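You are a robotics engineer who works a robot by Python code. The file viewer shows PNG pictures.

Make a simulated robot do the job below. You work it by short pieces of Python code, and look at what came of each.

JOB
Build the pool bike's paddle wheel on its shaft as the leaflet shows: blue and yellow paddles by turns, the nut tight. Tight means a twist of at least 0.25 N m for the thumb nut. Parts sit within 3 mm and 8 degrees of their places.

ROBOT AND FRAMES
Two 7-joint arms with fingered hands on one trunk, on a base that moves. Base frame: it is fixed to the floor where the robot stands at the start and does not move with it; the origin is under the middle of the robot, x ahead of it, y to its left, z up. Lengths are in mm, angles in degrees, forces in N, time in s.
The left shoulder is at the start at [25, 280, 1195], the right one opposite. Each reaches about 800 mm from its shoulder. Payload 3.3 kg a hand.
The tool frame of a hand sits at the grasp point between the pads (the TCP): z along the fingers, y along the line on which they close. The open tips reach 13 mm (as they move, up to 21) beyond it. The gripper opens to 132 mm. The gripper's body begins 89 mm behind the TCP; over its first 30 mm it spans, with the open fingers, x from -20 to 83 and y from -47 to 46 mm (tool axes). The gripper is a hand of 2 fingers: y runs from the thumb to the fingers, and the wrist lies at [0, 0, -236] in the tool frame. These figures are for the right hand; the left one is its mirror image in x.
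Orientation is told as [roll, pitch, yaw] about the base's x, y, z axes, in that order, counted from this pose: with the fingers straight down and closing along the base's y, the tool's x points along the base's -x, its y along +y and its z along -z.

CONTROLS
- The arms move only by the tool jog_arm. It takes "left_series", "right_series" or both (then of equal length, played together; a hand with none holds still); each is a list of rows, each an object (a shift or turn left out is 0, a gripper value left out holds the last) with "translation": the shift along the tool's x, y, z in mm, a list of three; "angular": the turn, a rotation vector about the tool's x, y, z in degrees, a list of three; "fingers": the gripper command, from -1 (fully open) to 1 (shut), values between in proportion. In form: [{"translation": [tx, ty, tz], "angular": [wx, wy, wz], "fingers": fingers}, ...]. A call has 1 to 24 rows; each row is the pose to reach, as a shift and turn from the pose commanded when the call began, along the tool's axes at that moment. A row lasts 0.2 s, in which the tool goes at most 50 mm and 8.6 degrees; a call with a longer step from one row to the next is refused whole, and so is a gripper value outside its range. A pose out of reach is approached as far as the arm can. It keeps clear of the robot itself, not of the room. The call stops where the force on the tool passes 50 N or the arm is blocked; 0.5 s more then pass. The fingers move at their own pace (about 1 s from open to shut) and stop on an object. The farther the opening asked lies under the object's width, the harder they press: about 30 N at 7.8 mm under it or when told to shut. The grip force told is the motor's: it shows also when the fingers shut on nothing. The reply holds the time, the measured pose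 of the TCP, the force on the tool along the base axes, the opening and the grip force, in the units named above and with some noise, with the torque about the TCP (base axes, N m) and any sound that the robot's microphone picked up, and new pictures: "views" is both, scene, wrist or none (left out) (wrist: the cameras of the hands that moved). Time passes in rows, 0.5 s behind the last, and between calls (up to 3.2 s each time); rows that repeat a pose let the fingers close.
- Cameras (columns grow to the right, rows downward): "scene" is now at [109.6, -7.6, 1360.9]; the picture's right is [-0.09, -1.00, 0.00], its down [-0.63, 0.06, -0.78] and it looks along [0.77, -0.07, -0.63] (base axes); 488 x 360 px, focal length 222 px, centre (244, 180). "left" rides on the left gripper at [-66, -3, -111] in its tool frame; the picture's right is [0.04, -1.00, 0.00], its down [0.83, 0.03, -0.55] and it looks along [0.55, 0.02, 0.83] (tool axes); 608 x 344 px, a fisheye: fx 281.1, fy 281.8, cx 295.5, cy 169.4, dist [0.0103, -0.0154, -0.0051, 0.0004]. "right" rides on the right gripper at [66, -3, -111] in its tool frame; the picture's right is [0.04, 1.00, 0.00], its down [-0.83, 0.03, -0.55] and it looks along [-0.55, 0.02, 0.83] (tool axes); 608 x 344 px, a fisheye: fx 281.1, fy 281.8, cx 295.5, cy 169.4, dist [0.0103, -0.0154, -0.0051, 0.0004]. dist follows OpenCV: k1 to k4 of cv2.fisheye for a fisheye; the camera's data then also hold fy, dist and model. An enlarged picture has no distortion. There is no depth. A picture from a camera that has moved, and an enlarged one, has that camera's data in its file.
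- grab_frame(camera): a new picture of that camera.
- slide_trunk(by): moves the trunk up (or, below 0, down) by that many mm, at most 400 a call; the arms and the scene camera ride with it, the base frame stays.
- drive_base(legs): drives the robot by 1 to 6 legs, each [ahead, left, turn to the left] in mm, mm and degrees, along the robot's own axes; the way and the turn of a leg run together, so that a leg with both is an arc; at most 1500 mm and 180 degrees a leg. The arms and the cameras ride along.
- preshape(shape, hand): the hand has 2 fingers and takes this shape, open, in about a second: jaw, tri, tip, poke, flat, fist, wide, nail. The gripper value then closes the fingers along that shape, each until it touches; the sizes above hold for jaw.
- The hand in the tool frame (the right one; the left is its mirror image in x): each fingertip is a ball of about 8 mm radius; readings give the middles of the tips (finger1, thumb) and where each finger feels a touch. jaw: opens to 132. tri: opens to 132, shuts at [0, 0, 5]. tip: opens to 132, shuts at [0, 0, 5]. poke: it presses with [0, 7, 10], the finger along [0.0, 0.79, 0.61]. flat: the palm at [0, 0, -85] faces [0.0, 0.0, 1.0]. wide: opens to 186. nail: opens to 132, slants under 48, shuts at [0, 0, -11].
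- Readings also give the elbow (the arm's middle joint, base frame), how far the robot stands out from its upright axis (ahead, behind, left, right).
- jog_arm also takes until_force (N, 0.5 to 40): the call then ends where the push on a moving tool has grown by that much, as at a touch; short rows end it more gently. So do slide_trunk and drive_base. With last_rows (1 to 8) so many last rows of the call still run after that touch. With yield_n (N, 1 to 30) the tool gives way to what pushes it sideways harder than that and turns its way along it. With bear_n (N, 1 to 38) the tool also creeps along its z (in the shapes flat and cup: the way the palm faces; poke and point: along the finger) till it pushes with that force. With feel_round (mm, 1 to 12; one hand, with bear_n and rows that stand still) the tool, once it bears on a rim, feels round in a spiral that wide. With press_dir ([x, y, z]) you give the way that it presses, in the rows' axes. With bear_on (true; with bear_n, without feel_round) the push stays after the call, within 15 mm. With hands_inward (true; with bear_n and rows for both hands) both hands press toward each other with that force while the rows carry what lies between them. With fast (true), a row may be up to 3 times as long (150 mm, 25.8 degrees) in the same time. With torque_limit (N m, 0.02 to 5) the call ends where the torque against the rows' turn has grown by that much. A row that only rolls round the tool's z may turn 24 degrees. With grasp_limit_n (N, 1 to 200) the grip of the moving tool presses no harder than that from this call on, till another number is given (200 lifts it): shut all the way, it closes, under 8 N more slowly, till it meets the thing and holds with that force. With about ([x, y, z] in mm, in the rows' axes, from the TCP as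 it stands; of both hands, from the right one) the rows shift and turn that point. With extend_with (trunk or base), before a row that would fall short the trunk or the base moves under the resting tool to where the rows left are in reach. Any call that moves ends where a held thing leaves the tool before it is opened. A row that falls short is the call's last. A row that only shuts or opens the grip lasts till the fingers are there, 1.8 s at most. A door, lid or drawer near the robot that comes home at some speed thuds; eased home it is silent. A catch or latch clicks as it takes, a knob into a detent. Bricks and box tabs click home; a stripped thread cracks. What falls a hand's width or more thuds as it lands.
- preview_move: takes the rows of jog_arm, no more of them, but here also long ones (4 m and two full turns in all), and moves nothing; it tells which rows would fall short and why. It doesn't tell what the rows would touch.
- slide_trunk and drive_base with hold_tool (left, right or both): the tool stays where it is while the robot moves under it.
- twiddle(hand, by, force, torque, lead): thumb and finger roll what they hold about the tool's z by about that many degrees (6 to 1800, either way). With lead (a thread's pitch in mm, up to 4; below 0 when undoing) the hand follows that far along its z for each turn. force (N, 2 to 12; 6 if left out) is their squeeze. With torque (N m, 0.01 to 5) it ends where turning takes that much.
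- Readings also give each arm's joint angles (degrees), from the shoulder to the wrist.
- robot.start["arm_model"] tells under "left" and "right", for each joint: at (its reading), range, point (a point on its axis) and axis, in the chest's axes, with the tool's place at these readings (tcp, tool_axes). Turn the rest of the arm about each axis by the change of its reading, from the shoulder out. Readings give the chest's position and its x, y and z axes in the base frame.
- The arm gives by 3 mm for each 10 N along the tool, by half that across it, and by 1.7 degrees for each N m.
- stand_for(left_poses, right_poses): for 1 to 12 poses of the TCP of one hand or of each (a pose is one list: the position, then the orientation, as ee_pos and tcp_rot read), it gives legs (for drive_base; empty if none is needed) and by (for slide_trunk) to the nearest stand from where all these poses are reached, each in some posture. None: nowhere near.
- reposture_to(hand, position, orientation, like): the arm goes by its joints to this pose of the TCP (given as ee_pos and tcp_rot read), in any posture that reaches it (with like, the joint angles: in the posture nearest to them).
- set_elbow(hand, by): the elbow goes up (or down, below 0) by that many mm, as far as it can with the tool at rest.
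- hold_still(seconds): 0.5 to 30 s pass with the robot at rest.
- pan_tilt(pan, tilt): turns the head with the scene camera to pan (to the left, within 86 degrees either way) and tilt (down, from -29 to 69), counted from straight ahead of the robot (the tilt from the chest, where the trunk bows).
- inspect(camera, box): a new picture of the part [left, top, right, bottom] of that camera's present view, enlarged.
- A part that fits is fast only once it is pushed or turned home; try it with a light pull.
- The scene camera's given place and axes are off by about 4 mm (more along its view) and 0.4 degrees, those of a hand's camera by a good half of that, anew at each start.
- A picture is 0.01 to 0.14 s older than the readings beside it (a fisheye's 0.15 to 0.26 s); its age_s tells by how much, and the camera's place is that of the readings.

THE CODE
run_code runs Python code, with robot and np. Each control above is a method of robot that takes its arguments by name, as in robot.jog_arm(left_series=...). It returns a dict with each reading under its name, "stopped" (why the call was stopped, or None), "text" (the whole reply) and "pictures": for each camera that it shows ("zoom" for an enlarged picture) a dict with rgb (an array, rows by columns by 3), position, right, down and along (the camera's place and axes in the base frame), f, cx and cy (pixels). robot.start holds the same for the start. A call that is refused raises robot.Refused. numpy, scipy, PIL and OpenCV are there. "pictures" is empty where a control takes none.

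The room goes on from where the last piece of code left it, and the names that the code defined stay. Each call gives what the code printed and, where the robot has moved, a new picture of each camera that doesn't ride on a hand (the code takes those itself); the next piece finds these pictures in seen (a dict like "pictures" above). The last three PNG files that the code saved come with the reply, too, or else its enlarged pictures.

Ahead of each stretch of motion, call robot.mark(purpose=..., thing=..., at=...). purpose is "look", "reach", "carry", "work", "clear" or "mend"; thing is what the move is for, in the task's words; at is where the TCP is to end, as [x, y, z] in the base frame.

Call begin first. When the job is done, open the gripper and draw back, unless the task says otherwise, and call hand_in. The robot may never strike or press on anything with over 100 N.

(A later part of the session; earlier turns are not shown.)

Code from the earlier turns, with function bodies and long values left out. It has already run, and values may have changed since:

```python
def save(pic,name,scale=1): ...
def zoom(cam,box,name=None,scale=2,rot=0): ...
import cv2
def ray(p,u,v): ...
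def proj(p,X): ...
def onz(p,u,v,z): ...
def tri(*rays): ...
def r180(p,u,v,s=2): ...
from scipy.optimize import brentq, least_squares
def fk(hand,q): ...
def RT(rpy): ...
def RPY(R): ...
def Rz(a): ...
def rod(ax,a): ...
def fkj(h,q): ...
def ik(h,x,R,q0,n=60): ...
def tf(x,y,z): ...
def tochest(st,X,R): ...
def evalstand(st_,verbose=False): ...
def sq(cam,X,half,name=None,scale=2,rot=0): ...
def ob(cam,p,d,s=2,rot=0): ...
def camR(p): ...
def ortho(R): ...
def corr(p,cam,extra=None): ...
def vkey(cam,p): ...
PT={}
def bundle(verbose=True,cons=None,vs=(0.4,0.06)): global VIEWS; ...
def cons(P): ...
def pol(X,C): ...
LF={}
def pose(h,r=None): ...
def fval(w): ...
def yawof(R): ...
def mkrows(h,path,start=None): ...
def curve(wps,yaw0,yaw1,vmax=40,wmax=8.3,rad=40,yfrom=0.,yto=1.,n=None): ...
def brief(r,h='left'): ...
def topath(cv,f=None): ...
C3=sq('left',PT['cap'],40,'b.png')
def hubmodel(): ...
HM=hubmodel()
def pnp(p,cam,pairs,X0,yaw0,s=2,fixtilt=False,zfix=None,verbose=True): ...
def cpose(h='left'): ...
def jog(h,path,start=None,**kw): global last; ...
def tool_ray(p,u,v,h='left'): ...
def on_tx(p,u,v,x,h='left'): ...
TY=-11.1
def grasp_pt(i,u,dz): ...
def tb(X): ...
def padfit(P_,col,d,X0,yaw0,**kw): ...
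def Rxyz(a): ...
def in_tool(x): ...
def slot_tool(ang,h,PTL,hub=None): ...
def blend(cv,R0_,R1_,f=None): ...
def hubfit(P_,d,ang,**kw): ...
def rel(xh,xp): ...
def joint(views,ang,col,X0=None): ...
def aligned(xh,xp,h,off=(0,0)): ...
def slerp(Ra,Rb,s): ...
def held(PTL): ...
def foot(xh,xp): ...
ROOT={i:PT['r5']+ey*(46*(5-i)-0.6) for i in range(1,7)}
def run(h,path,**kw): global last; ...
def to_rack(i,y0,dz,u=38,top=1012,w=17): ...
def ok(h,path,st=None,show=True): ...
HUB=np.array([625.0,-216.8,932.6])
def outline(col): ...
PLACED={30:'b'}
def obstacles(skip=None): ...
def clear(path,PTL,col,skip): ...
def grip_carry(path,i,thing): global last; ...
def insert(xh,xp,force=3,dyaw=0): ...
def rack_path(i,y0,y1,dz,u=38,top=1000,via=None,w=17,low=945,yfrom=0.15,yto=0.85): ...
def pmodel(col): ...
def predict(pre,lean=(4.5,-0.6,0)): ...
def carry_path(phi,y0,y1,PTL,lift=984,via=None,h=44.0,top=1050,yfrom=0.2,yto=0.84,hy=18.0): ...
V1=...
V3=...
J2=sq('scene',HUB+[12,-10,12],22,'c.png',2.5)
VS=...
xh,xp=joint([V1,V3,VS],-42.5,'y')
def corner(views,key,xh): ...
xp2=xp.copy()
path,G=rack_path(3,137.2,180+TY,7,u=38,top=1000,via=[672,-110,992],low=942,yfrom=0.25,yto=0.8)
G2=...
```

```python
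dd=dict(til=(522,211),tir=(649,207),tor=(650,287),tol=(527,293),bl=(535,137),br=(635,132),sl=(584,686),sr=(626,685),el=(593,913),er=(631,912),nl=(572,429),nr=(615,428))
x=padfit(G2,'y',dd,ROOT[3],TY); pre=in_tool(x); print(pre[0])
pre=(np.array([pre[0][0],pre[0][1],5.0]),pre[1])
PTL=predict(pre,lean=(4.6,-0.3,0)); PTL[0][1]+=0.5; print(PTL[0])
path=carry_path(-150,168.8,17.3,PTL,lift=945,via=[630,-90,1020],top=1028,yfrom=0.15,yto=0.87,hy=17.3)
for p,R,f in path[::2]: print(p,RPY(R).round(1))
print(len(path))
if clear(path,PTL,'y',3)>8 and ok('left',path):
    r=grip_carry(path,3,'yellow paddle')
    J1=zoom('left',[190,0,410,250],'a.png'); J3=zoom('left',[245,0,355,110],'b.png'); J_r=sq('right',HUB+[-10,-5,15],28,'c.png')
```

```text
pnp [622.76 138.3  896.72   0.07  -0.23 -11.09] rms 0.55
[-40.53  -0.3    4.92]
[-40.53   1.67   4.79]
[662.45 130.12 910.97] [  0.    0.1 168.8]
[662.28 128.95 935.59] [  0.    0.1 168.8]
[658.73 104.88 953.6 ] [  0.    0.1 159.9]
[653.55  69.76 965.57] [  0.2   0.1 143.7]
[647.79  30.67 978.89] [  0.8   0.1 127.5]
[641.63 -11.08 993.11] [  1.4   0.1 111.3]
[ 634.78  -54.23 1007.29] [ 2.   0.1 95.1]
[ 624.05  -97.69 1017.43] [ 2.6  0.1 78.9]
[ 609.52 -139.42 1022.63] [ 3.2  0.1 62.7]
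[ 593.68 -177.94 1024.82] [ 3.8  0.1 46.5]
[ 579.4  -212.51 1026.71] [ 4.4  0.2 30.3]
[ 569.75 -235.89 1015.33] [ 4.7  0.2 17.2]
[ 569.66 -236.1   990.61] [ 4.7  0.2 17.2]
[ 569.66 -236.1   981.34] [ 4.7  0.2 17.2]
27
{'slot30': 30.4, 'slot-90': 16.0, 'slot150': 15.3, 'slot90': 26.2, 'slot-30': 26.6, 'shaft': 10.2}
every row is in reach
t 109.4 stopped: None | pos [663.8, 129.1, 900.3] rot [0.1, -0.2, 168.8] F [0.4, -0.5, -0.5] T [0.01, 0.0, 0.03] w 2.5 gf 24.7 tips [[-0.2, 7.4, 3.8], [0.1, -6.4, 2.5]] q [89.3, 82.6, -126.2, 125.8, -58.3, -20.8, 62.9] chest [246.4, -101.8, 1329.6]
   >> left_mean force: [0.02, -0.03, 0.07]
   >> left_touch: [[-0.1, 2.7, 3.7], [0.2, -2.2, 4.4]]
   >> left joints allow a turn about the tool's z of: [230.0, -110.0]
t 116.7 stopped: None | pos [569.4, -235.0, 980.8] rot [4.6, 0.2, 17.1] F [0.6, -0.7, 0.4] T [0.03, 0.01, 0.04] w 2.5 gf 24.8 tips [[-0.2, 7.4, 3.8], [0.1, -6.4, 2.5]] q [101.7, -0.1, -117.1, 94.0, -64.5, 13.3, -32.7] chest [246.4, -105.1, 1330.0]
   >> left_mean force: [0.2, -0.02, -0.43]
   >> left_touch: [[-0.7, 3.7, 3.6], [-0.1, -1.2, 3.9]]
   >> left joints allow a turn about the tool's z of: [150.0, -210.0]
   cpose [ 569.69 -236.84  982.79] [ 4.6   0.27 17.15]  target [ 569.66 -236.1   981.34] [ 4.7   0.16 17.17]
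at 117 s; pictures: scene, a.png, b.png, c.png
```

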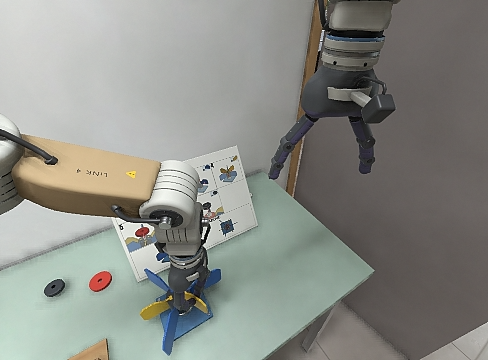

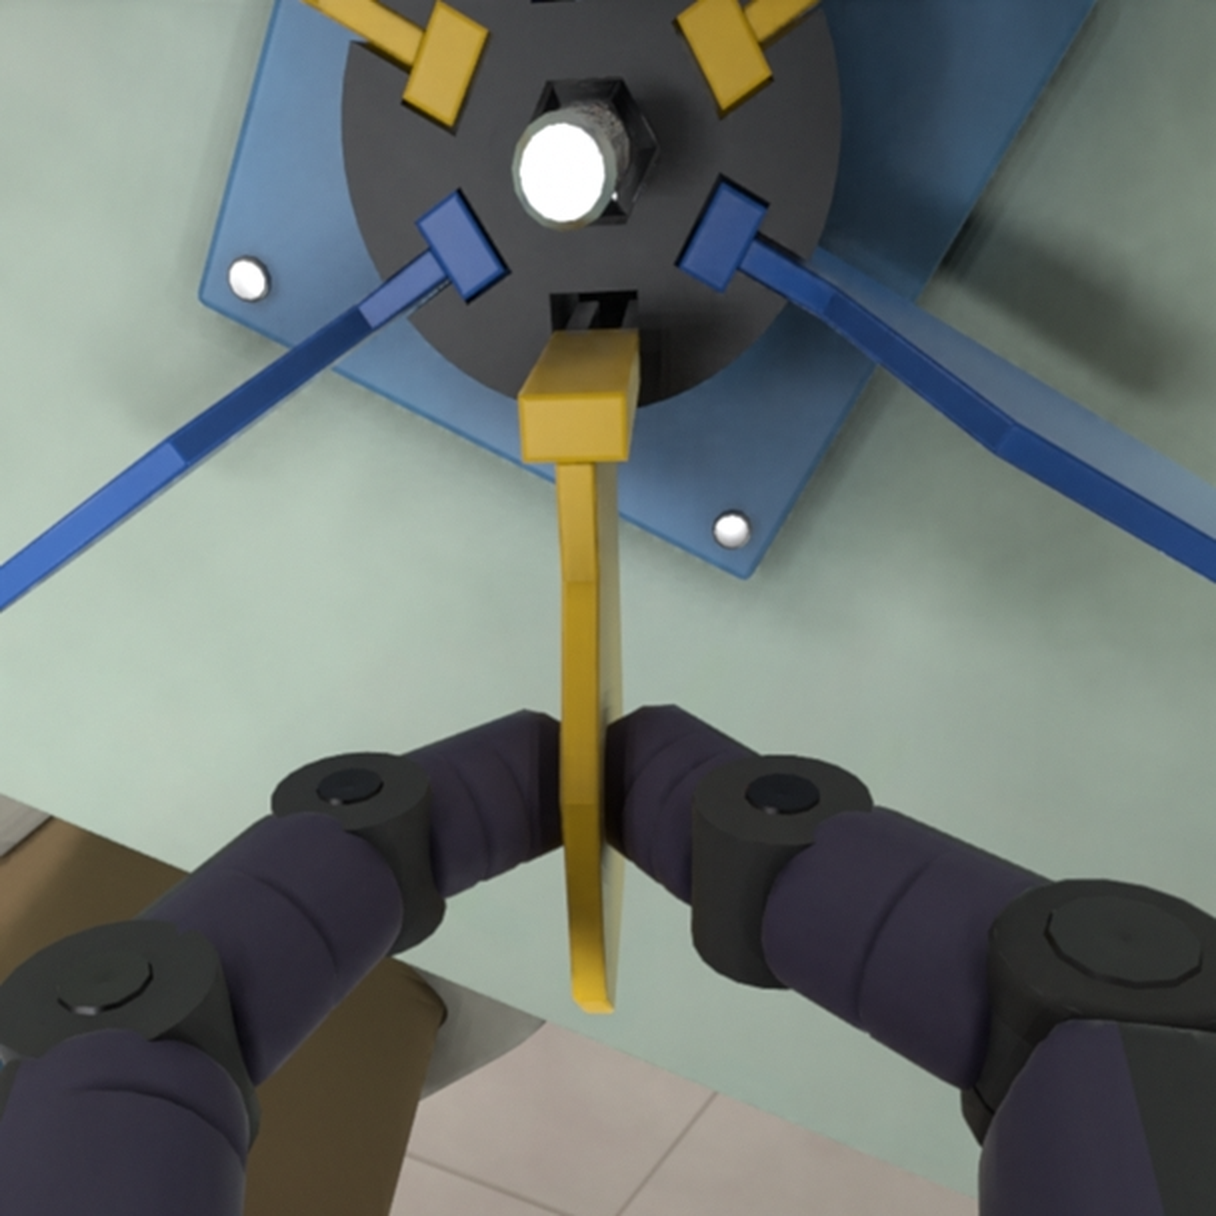

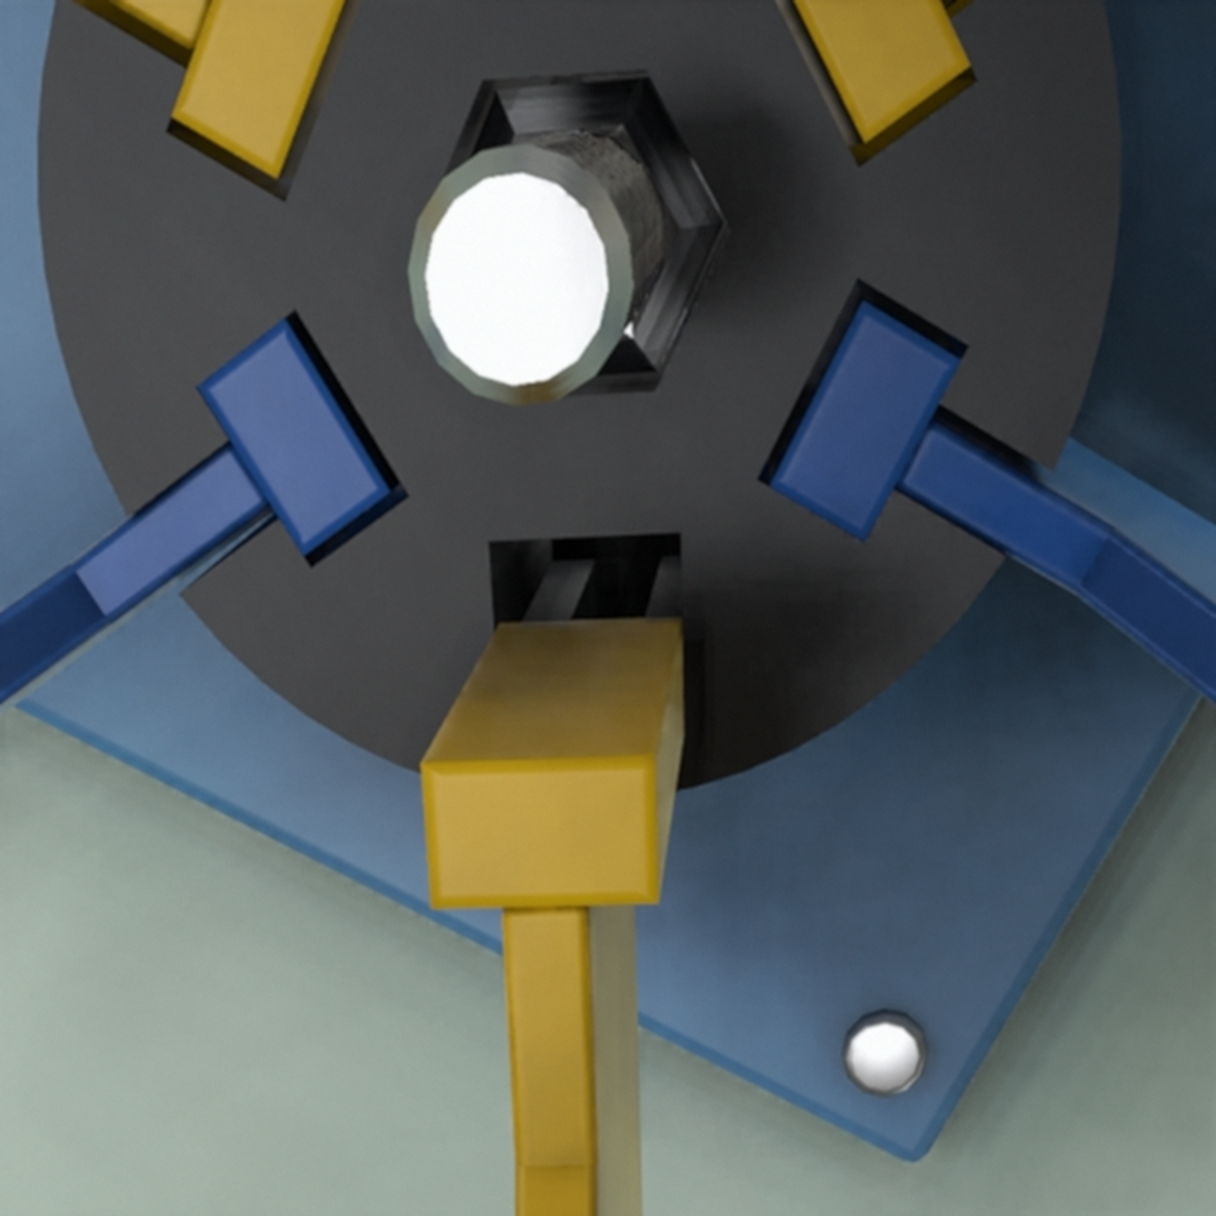

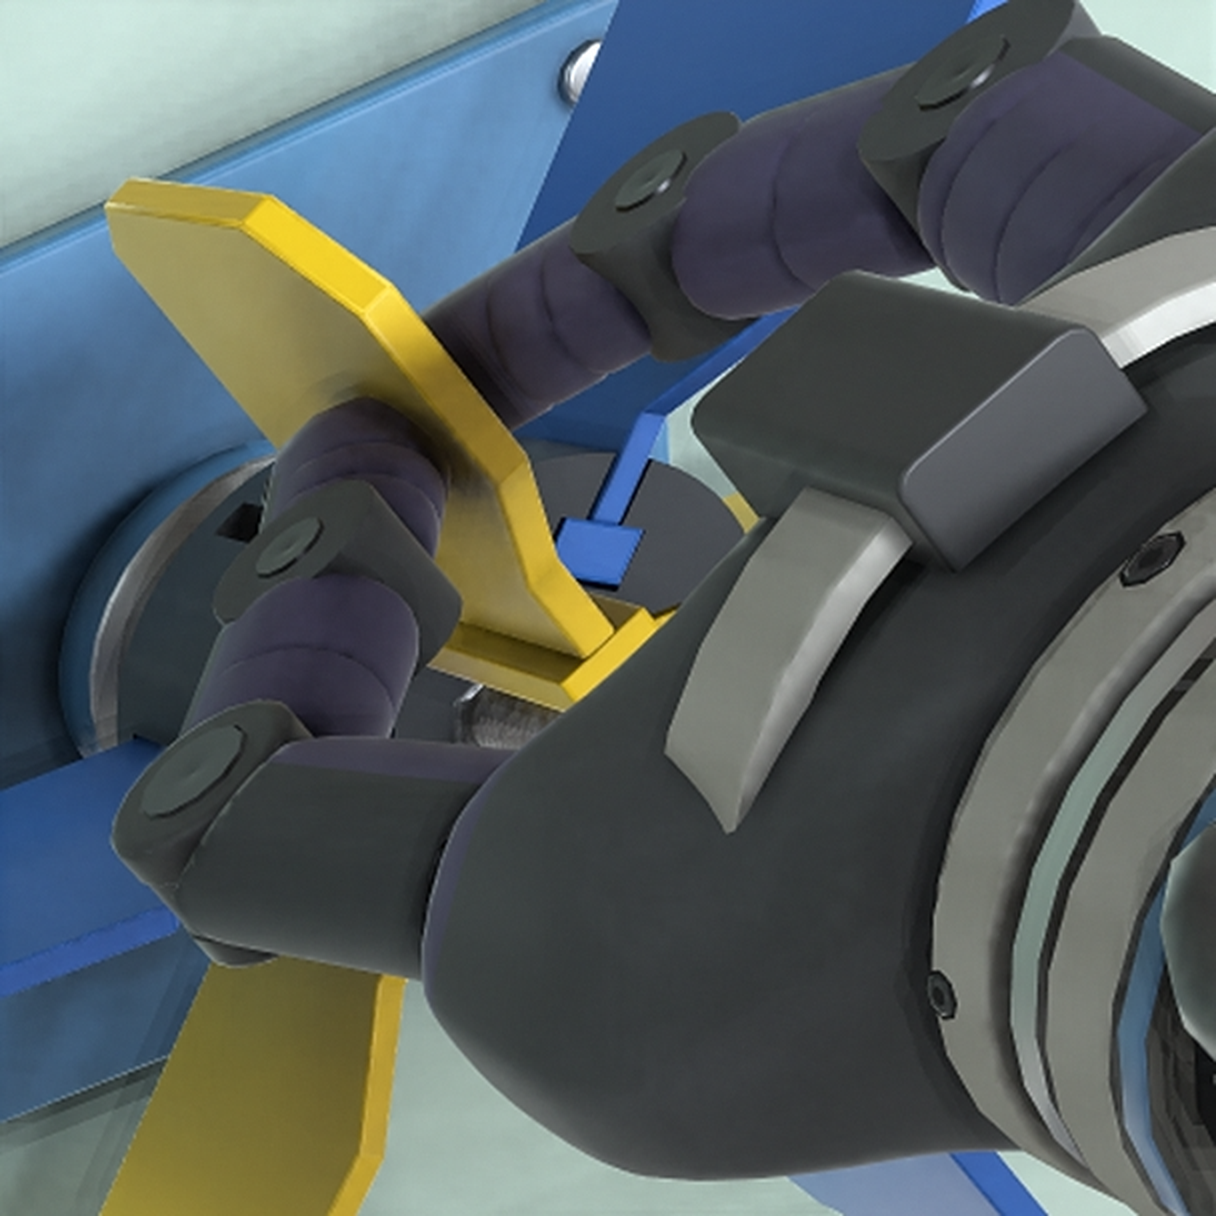

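```python
V1=(J1,'left',2,{(4,'ia'):(491,29),(2,'ib'):(671,23),(4,'rb'):(350,41)},dict(til=(518,395),tir=(627,392),tor=(629,460),tol=(523,463),bl=(553,332),br=(638,329),sl=(562,805),sr=(598,805),el=(575,1001),er=(608,1001)))
V3=(J3,'left',2,{(0,'ia'):(489,542),(0,'ib'):(681,533),(1,'ia'):(757,480),(1,'ib'):(860,278),(1,'ob'):(969,347),(2,'ia'):(860,166),(2,'oa'):(976,78),(4,'ib'):(285,200),(4,'ob'):(165,129),(5,'ia'):(294,310),(5,'ib'):(409,494),(5,'ob'):(311,567),(5,'rb'):(179,595),(1,'rb'):(1056,469)},dict(til=(421,763),tir=(656,754),tor=(659,903),tol=(431,909),bl=(497,624),br=(681,617)))
xh,xp=joint([V1,V3],-162.7,'y'); print(in_tool(xp)[0])
```

```text
hub [ 626.13 -216.55  933.91    0.      0.   -162.12] rms 0.65 max 2.2 sd [0.05 0.05 0.03 0.2  0.07 0.06 0.09]
root top [ 1.9   1.04 44.69] root foot [2.67 0.65 8.4 ] rot [-0.61 -1.22 -0.5 ]
[-40.     1.13   4.11]
at 117 s; pictures: none, as the robot has not moved
```

```python
xp2=xp.copy(); xp2[:3]+=Rz(xh[5])@np.array([0.15,-0.05,0])+[0,0,-0.3]
r=insert(xh,xp2,dyaw=0.3)
J3=zoom('left',[225,0,375,150],'a.png')
```

```text
t 120.1 stopped: stopped in row 12 (left hand): the force on the tool changed by as much as was asked; the commanded pose now lies on the row's line, as far along as the tool got | pos [572.2, -235.3, 936.4] rot [4.6, 0.2, 17.2] F [-1.0, 0.0, 0.7] T [0.01, -0.05, 0.04] w 2.3 gf 25.0 tips [[-0.2, 7.4, 3.8], [0.1, -6.4, 2.5]] q [95.6, -1.5, -120.8, 89.1, -61.6, 9.5, -35.6] chest [246.3, -105.1, 1329.9]
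   >> left_touch: [[0.1, 2.9, 4.1], [-0.2, -0.9, 3.9]]
   >> left joints allow a turn about the tool's z of: [150.0, -210.0]
   >> stopped in row 12 (left hand): the force on the tool changed by as much as was asked; the commanded pose now lies on the row's line, as far along as the tool got
   cpose [ 571.93 -236.13  937.44] [ 4.58  0.32 17.25]  target [ 572.26 -235.6   935.39] [ 4.6   0.27 17.45]
went down 45.35077263023095 of 44.40384926725646
at 120 s; pictures: scene, a.png
```

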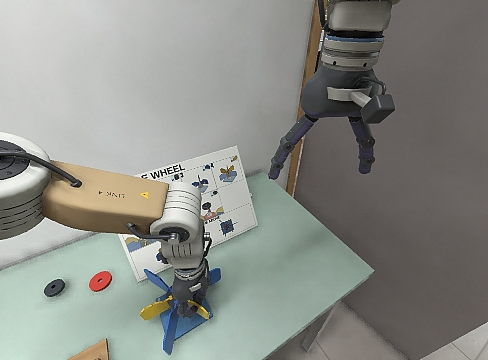

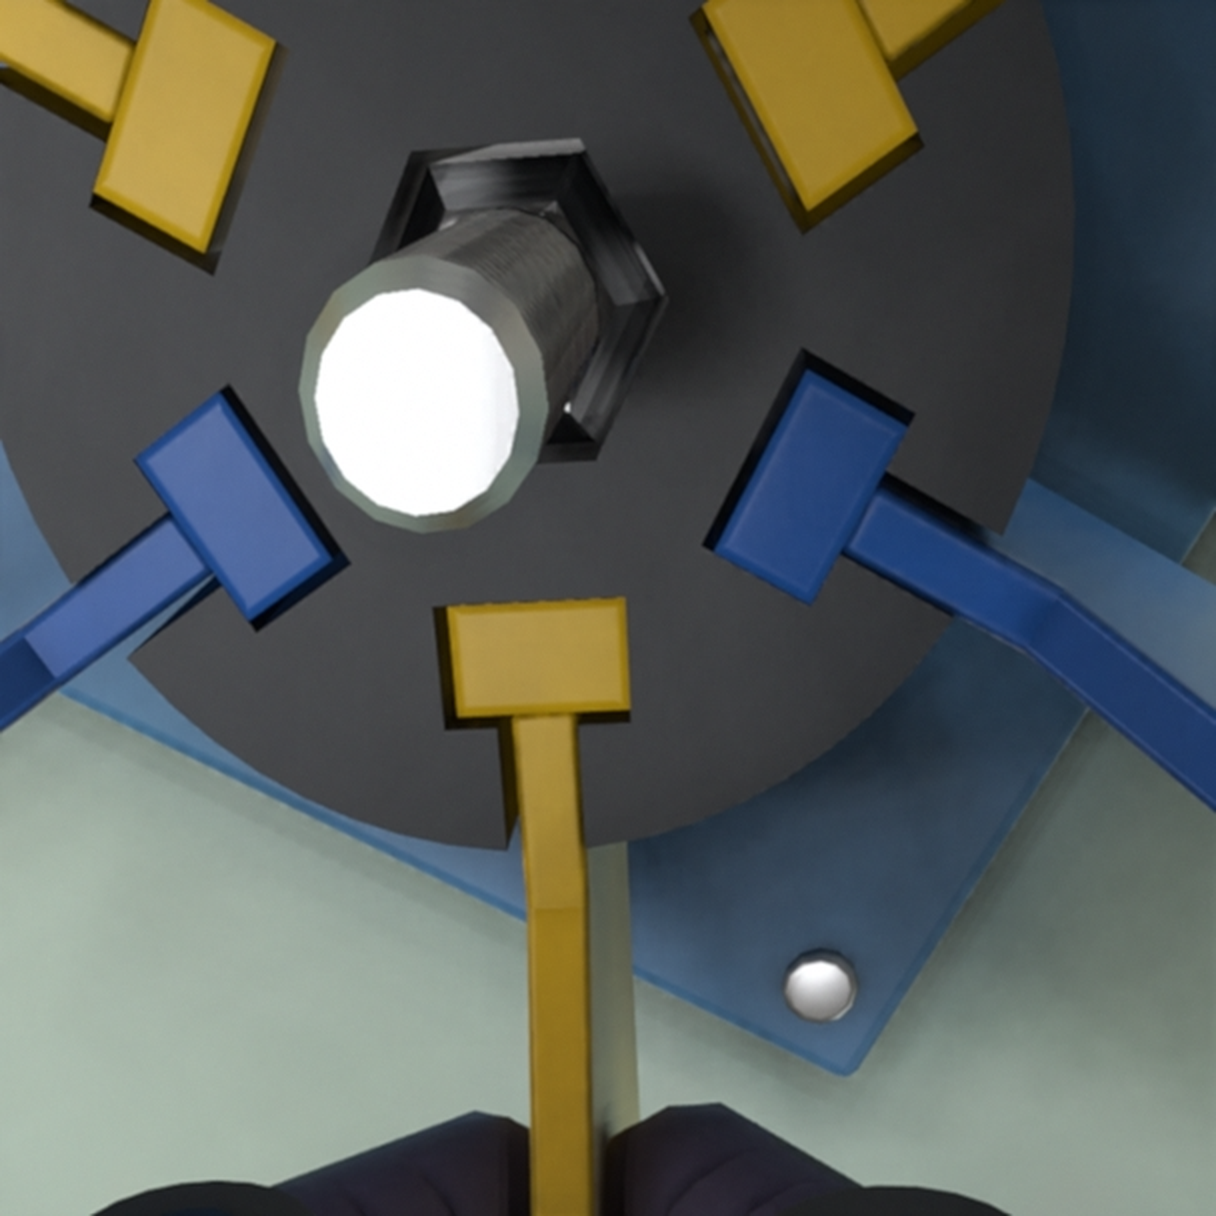

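```python
PLACED[-150]='y'
S0=np.array([625.0,-216.6,0]); 
def tbl(X): return Rz(-TY)@(np.array(X,float)-S0)
for k,v in LF.items(): print(k,tbl(v[0]))
CAP=PT['cap'].copy(); print(CAP,tbl(CAP),tbl(PT['nut']))
p=corr(C3,'left')
for z in (847.5,848.5,849.5): print(z,pol(onz(p,820/2,315/2,z),CAP),pol(onz(p,980/2,405/2,z),CAP))
for z in (855.5,856.5): print(z,pol(onz(p,800/2,388/2,z),CAP),pol(onz(p,321/2,520/2,z),CAP),pol(onz(p,600/2,862/2,z),CAP))
p0,Rr=cpose(); G=np.array([CAP[0],CAP[1],880.]); R1=RT([0,0,77.5])
cv=curve([p0,[p0[0],p0[1],1002],tf(90,165,990),[G[0],G[1],940],G],17.2,77.5,rad=[16,70,35],vmax=40,yfrom=0.2,yto=0.8)
path=[(p0,Rr,fval(17))]+[(p,R,fval(17) if (p[2]<985 and k<4) else fval(70)) for k,(p,R,_) in enumerate(blend(cv,Rr,R1))]; path+=[path[-1]]*2
for p,R,f in path: print(tbl(p),RPY(R).round(1),round(f,2))
if ok('left',path):
    robot.mark(purpose='reach',thing='red cap',at=[float(G[0]),float(G[1]),861.])
    r=run('left',path)
    l9=robot.grab_frame(camera='left')['pictures']['left']; save(l9,'l.png',2)
    K1=zoom('left',[195,30,405,240],'a.png'); J2=sq('scene',HUB,50,'c.png',2.5)
```

```text
TL [ 288.9    88.61 1111.56]
TR [ 276.34 -329.88 1112.36]
BR [ 122.13 -324.13  860.53]
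BL [134.92  89.6  854.33]
[853.7  -72.27 857.68] [196.63 185.66 857.68] [235.05 295.88 869.48]
847.5 (28.37, 155.1) (28.97, 128.9)
848.5 (29.15, 154.4) (29.82, 129.0)
849.5 (29.94, 153.6) (30.68, 129.2)
855.5 (27.38, 149.3) (29.22, -107.9) (30.52, -34.3)
856.5 (28.24, 148.7) (28.56, -109.7) (29.35, -33.9)
[-48.31 -29.38 937.44] [ 4.6  0.3 17.3] 0.74
[-48.31 -29.38 953.3 ] [ 4.6  0.3 17.2] 0.74
[-48.31 -29.38 974.36] [ 4.6  0.3 17.2] 0.74
[-45.51 -25.45 998.5 ] [ 4.6  0.3 17.2] -0.06
[ -28.89   -2.08 1000.31] [ 4.6  0.3 22.2] -0.06
[-10.22  24.15 998.7 ] [ 4.1  0.3 28.5] -0.06
[  9.74  52.2  996.96] [ 3.6  0.3 34.8] -0.06
[ 30.56  81.46 995.16] [ 3.1  0.2 41.1] -0.06
[ 51.89 111.26 993.25] [ 2.7  0.2 47.3] -0.06
[ 75.79 138.72 989.24] [ 2.2  0.2 53.6] -0.06
[103.52 159.99 981.26] [ 1.7  0.1 59.9] -0.06
[133.16 172.88 969.61] [ 1.2  0.1 66.2] -0.06
[161.88 178.93 956.3 ] [ 0.8  0.1 72.5] -0.06
[185.23 183.45 939.76] [ 0.3  0.  77.5] -0.06
[195.63 185.47 916.86] [ 0.   0.  77.5] -0.06
[196.63 185.66 895.85] [ 0.   0.  77.5] -0.06
[196.63 185.66 880.  ] [ 0.   0.  77.5] -0.06
[196.63 185.66 880.  ] [ 0.   0.  77.5] -0.06
[196.63 185.66 880.  ] [ 0.   0.  77.5] -0.06
every row is in reach
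t 125.4 stopped: None | pos [854.8, -69.8, 879.5] rot [0.0, -0.1, 77.9] F [-0.1, -0.5, 0.4] T [-0.02, -0.01, 0.01] w 69.9 gf 0.3 tips [[0.0, 42.1, 6.5], [-0.4, -43.8, 4.6]] q [84.5, 29.0, -126.7, 52.6, -54.0, 18.2, -33.9] chest [248.7, -104.4, 1330.3]
   >> left_mean force: [-0.06, 0.18, 0.18]
   >> left joints allow a turn about the tool's z of: [150.0, -250.0]
   cpose [854.47 -71.05 880.3 ] [ 0.03 -0.09 77.87]  target [853.7  -72.27 880.  ] [ 0.   0.  77.5]
at 125 s; pictures: scene, l.png, a.png, c.png
```

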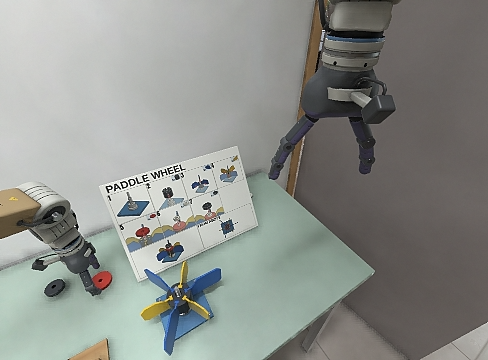

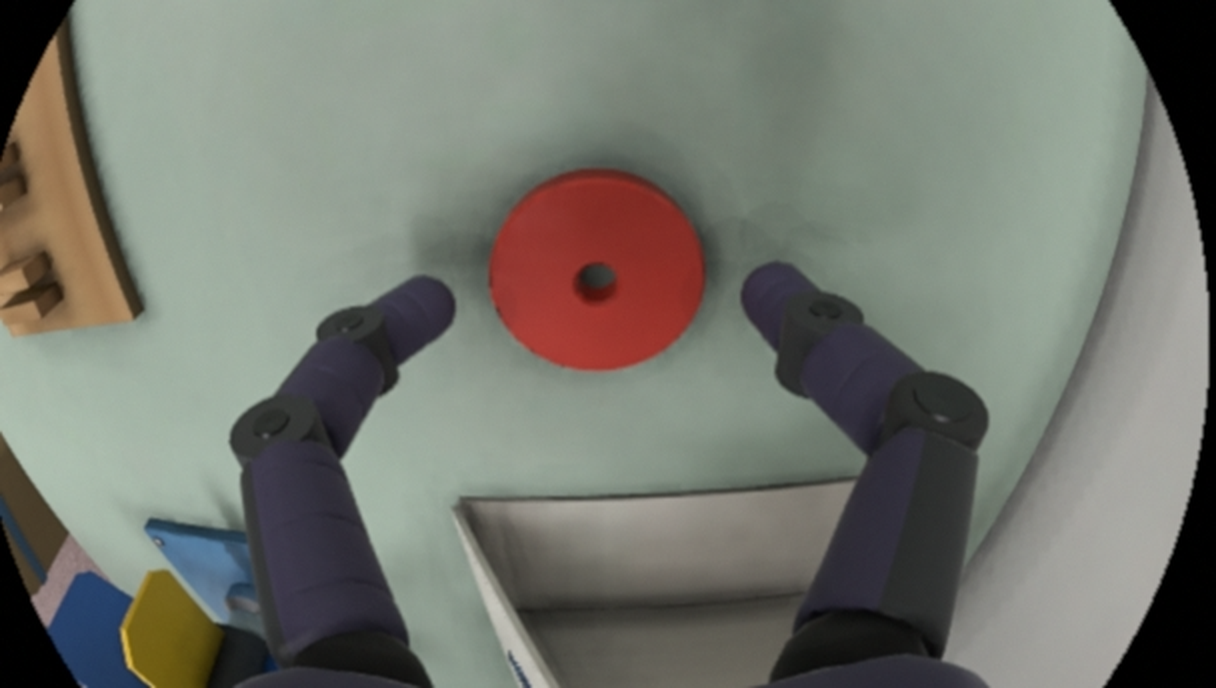

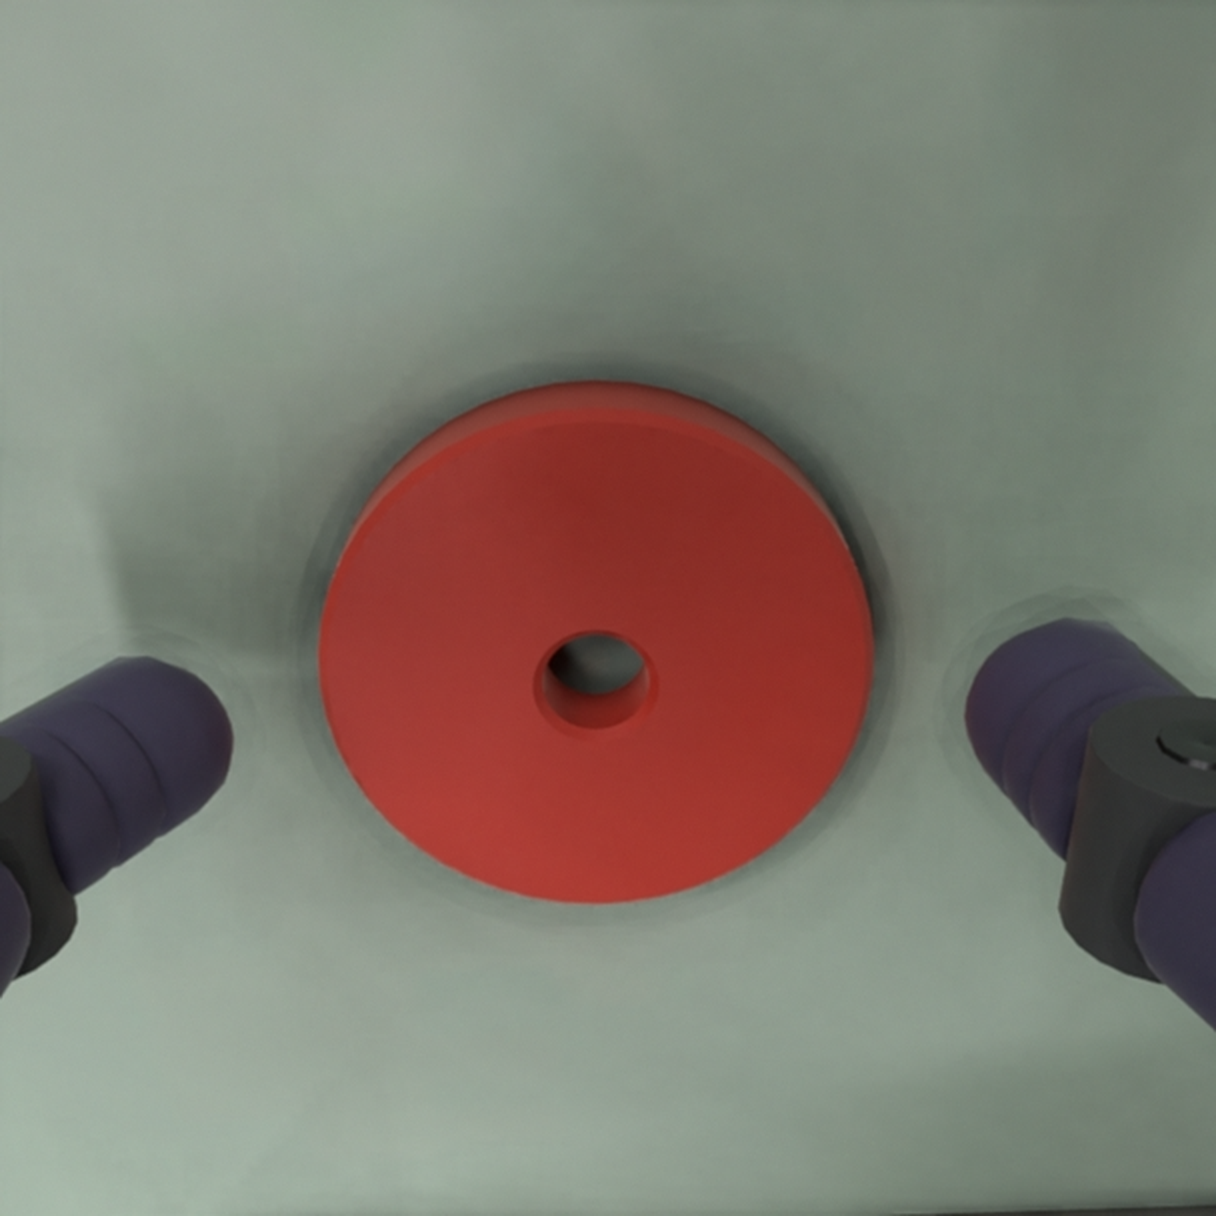

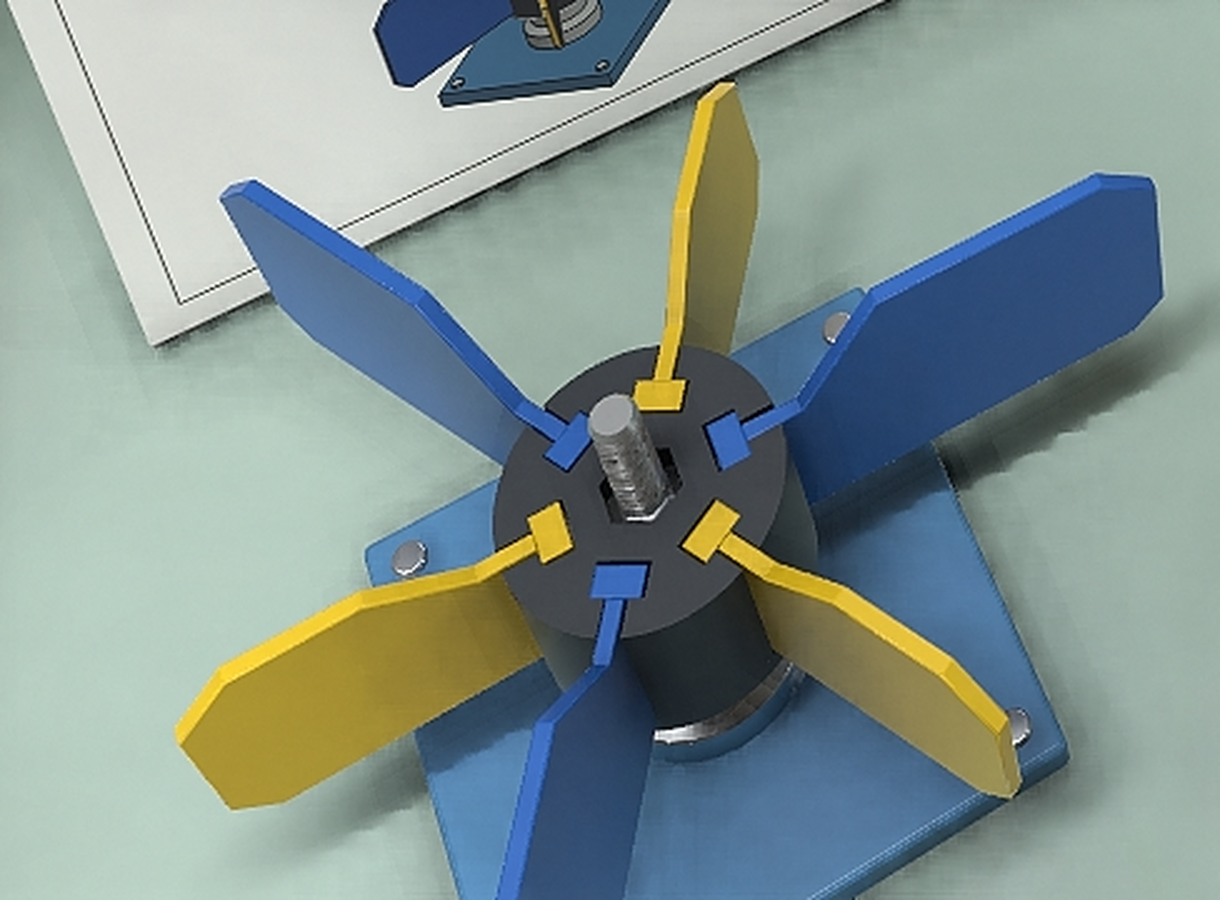

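```python
def circfit(P_,cam,pts_,R,X0,s=2,freeR=False,z=None):
    pc=corr(P_,cam)
    def f(x):
        zz=x[2] if z is None else z
        return [np.linalg.norm(onz(pc,u/s,v/s,zz)[:2]-x[:2])-(x[3] if freeR else R) for u,v in pts_]+[(x[2]-X0[2])*1e-4,(x[3]-R)*1e-4]
    so=least_squares(f,np.r_[X0,R]); print('circle',so.x,'rms',np.sqrt(np.mean(so.fun**2)).round(2)); return so.x
def redge(P_):
    a=P_['rgb'].astype(float); m=((a[...,0]-a[...,1])>35).astype(np.uint8)
    cs,_=cv2.findContours(m,cv2.RETR_EXTERNAL,cv2.CHAIN_APPROX_NONE); c=max(cs,key=cv2.contourArea)[:,0,:]
    return (c+0.5)*2
c=redge(K1); far=[q for q in c if q[1]>600][::10]; near=[q for q in c if q[1]<470][::10]
xc=circfit(K1,'left',far+[(597,408)],29,CAP); 
xb=circfit(K1,'left',near,29,CAP,z=xc[2]-8)
p=corr(K1,'left')
print([ (dz,pol(onz(p,597/2,380/2,xc[2]-dz),xc)) for dz in (6,7,8,9)], pol(onz(p,543/2,684/2,xc[2]),xc),pol(onz(p,649/2,682/2,xc[2]),xc))
p0,Rr=cpose(); print('in tool',Rr.T@(xc[:3]-p0))
```

```text
circle [853.45 -74.08 856.84  29.  ] rms 0.07
circle [853.32 -74.05 857.68  29.  ] rms 0.11
[(6, (29.92, 75.4)), (7, (29.64, 75.4)), (8, (29.35, 75.4)), (9, (29.06, 75.3))] (5.51, 167.4) (5.66, -14.0)
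in tool [ 3.21  0.34 23.46]
at 125 s; pictures: none, as the robot has not moved
```

```python
d=Rr@np.array([3.0,1.1,0]); d[2]=0
path=[(p0+d*s+[0,0,-dz],Rr,None) for s,dz in ((.6,5),(1,10),(1,14),(1,16.5),(1,18.5),(1,20),(1,21.5),(1,23))]
r=jog('left',path,until_force=2)
K2=zoom('left',[195,30,405,240],'a.png')
```

```text
t 127.1 stopped: stopped in row 6 (left hand): the force on the tool changed by as much as was asked; the commanded pose now lies on the row's line, as far along as the tool got | pos [852.0, -72.2, 863.9] rot [0.1, -0.1, 77.8] F [0.0, 1.4, 0.8] T [-0.02, 0.03, -0.02] w 70.3 gf 0.0 tips [[-0.8, 42.4, 4.5], [-0.4, -43.8, 4.6]] q [82.0, 27.2, -127.1, 49.2, -52.5, 19.0, -34.3] chest [248.7, -104.4, 1330.3]
   >> left_touch: [[0.8, 44.0, 14.3], -]
   >> left joints allow a turn about the tool's z of: [150.0, -250.0]
   >> stopped in row 6 (left hand): the force on the tool changed by as much as was asked; the commanded pose now lies on the row's line, as far along as the tool got
   cpose [852.89 -73.73 864.94] [ 0.11 -0.06 77.68]  target [852.76 -73.75 857.3 ] [ 0.03 -0.09 77.87]
at 127 s; pictures: scene, a.png
```

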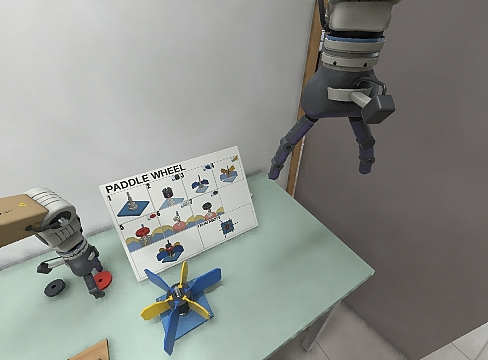

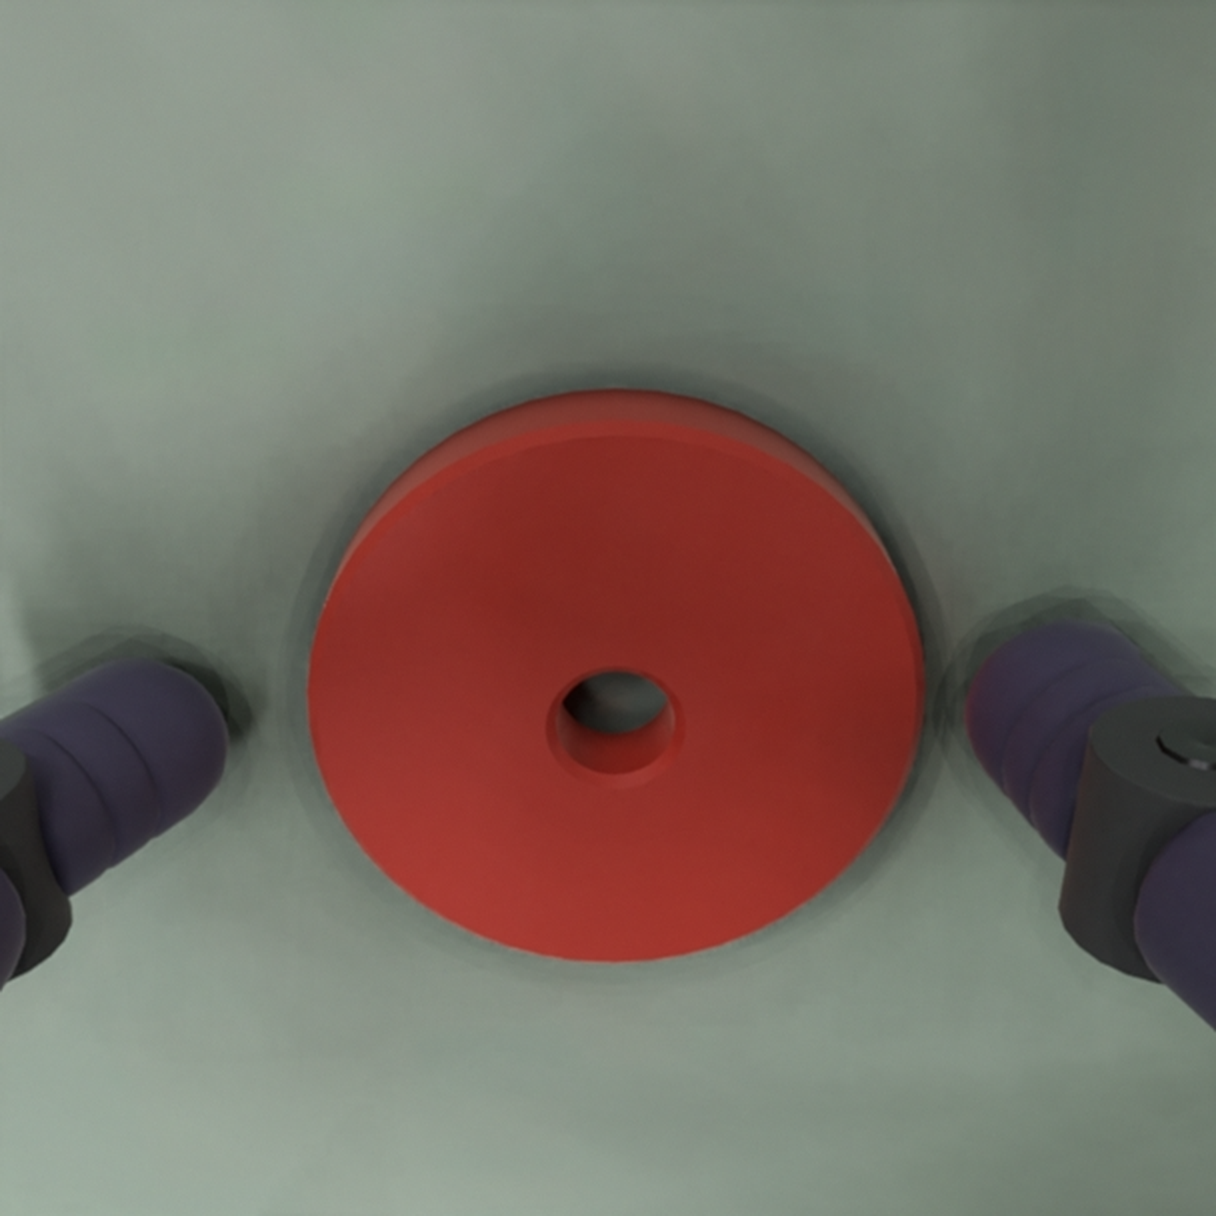

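```python
c=redge(K2); far=[q for q in c if q[1]>640][::10]
xc=circfit(K2,'left',far+[(612,421)],29,CAP); p=corr(K2,'left')
print([ (dz,pol(onz(p,612/2,389/2,xc[2]-dz),xc)) for dz in (7,8,9,10)])
p0,Rr=cpose(); print('rim in tool',Rr.T@(xc[:3]-p0))
print(on_tx(K2,229/2,735/2,0),on_tx(K2,966/2,715/2,0))
```

```text
circle [854.41 -73.75 856.68  29.  ] rms 0.07
[(7, (29.69, 76.4)), (8, (29.4, 76.3)), (9, (29.1, 76.3)), (10, (28.81, 76.3))]
rim in tool [-0.29 -1.51  8.26]
[ 0.   35.71  9.43] [  0.   -34.65   8.06]
at 127 s; pictures: none, as the robot has not moved
```

```python
d=Rr@np.array([0,-1.2,0.8])
r=jog('left',[(p0+d,Rr,fval(62)),(p0+d,Rr,fval(48)),(p0+d,Rr,fval(48))],grasp_limit_n=10)
K2=zoom('left',[195,30,405,240],'a.png')
```

```text
t 128.2 stopped: None | pos [854.7, -73.8, 863.9] rot [0.0, -0.1, 77.8] F [-0.2, -0.7, 0.5] T [0.02, 0.03, 0.01] w 52.9 gf 9.8 tips [[0.1, 32.9, 5.0], [-0.1, -35.1, 4.1]] q [81.7, 26.7, -127.3, 48.1, -52.4, 19.5, -34.5] chest [248.6, -104.5, 1330.3]
   >> left_mean force: [0.57, 0.06, 0.43]
   >> left_touch: [[0.4, 28.2, 4.3], [1.0, -28.4, 5.1]]
   >> left joints allow a turn about the tool's z of: [150.0, -250.0]
   cpose [852.3  -73.24 863.9 ] [ 0.02 -0.09 77.8 ]  target [854.06 -73.98 864.14] [ 0.11 -0.06 77.68]
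at 128 s; pictures: scene, a.png
```

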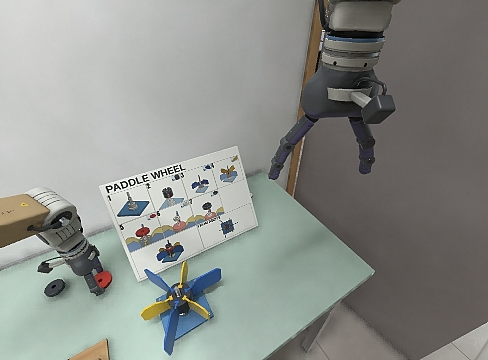

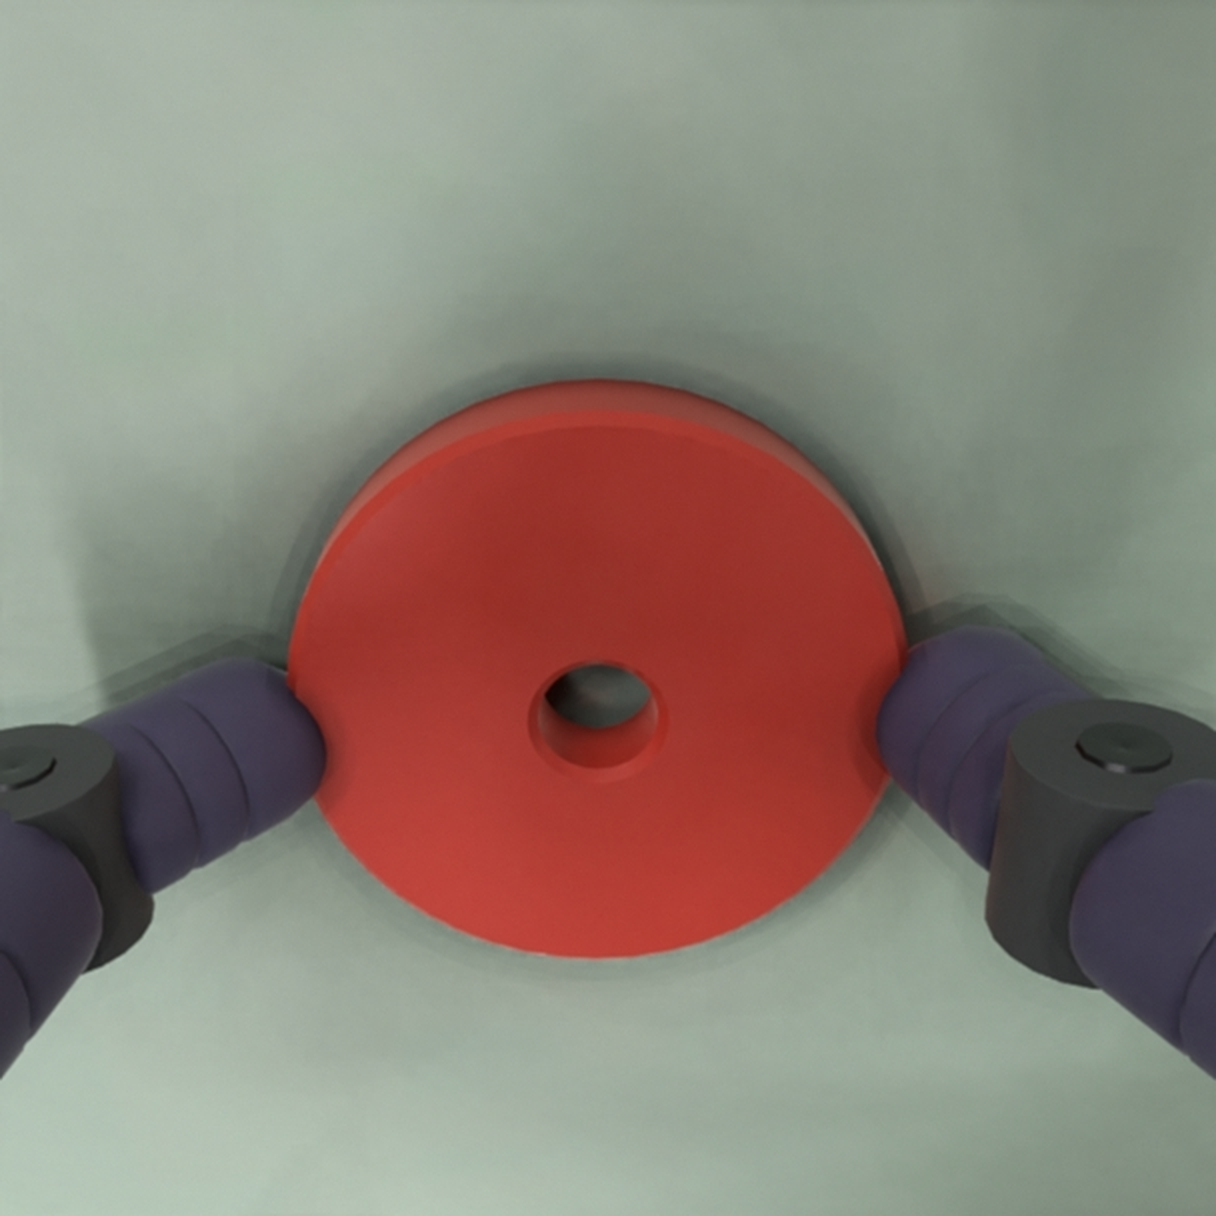

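```python
def capfit(P_):
    c=redge(P_); far=[q for q in c if q[1]>810][::6]+[q for q in c if 580<q[1]<620][::3]
    p0,Rr=cpose()
    xc=circfit(P_,'left',far,29,p0+[0,0,-7]); t=Rr.T@(xc[:3]-p0); print('rim in tool',t); return t
t0=capfit(K2)
p0,Rr=cpose()
robot.mark(purpose='carry',thing='red cap',at=[625.,-216.6,949.])
r=jog('left',[(p0+[0,0,dz],Rr,None) for dz in (4,11,20,30)])
K3=zoom('left',[195,30,405,240],'a.png'); t1=capfit(K3)
if np.linalg.norm(t1-t0)<1.5 and r['left_grasp_force']>7:
    p0,Rr=cpose(); R1=RT([0,0,77.5]); T=np.array([625.0,-216.6,963.8+9.6+10])-R1@t1
    cv=curve([p0,[p0[0]-8,p0[1]+2,950],tf(95,160,1000),[T[0],T[1],T[2]+22],T],77.8,77.5,rad=[35,70,18],vmax=34)
    path=blend(cv,Rr,R1); path+=[path[-1]]*2
    for p,R,f in path: print(tbl(p))
    if ok('left',path):
        r=run('left',path)
        K4=zoom('left',[195,30,405,240],'b.png'); t2=capfit(K4); J_r=sq('right',HUB+[0,0,35],32,'c.png')
```

```text
circle [852.56 -71.49 856.74  29.  ] rms 0.06
rim in tool [-1.75  0.11  7.16]
t 129.4 stopped: None | pos [853.0, -73.0, 895.1] rot [0.0, -0.1, 77.8] F [1.3, -1.1, -0.5] T [0.0, 0.0, 0.01] w 52.2 gf 9.2 tips [[0.1, 32.9, 5.0], [-0.1, -35.1, 4.1]] q [86.6, 29.8, -125.8, 55.0, -56.0, 17.5, -33.6] chest [248.7, -104.4, 1330.3]
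   >> left_touch: [[-0.7, 27.7, 4.7], [0.8, -28.6, 4.8]]
   >> left joints allow a turn about the tool's z of: [150.0, -240.0]
   cpose [853.27 -73.01 893.85] [ 0.   -0.05 77.75]  target [852.3  -73.24 893.9 ] [ 0.02 -0.09 77.8 ]
circle [853.34 -71.48 886.01  29.  ] rms 0.08
rim in tool [-1.51  0.26  7.84]
[194.28 184.95 907.97]
[190.62 184.84 927.01]
[180.01 182.74 947.92]
[159.9  177.61 965.06]
[134.55 170.38 978.66]
[108.96 156.98 990.62]
[ 85.9  136.19 998.97]
[  66.57  110.9  1003.79]
[  50.46   84.09 1006.22]
[  35.48   58.57 1008.31]
[  21.8    35.25 1010.22]
[   9.84   14.88 1011.89]
[   1.28    0.29 1005.19]
[  0.22  -1.51 991.24]
[  0.22  -1.51 991.24]
[  0.22  -1.51 991.24]
every row is in reach
t 133.4 stopped: None | pos [623.6, -217.7, 991.2] rot [0.1, -0.4, 77.2] F [-0.4, -0.5, 0.0] T [0.01, 0.01, 0.01] w 51.7 gf 9.9 tips [[0.1, 32.9, 5.0], [-0.6, -34.1, 4.0]] q [99.8, 11.8, -113.1, 97.2, -68.2, 6.6, 19.0] chest [247.3, -105.1, 1331.7]
   >> left_mean force: [0.15, -0.09, -0.17]
   >> left_touch: [[-0.5, 26.6, 6.1], [0.3, -29.4, 5.0]]
   >> left joints allow a turn about the tool's z of: [200.0, -160.0]
   cpose [ 623.48 -217.66  991.29] [ 0.15 -0.19 77.32]  target [ 624.93 -218.13  991.24] [ 0.   0.  77.5]
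circle [ 623.54 -216.21  982.66   29.  ] rms 0.14
rim in tool [-1.41  0.23  8.64]
at 133 s; pictures: scene, a.png, b.png, c.png
```

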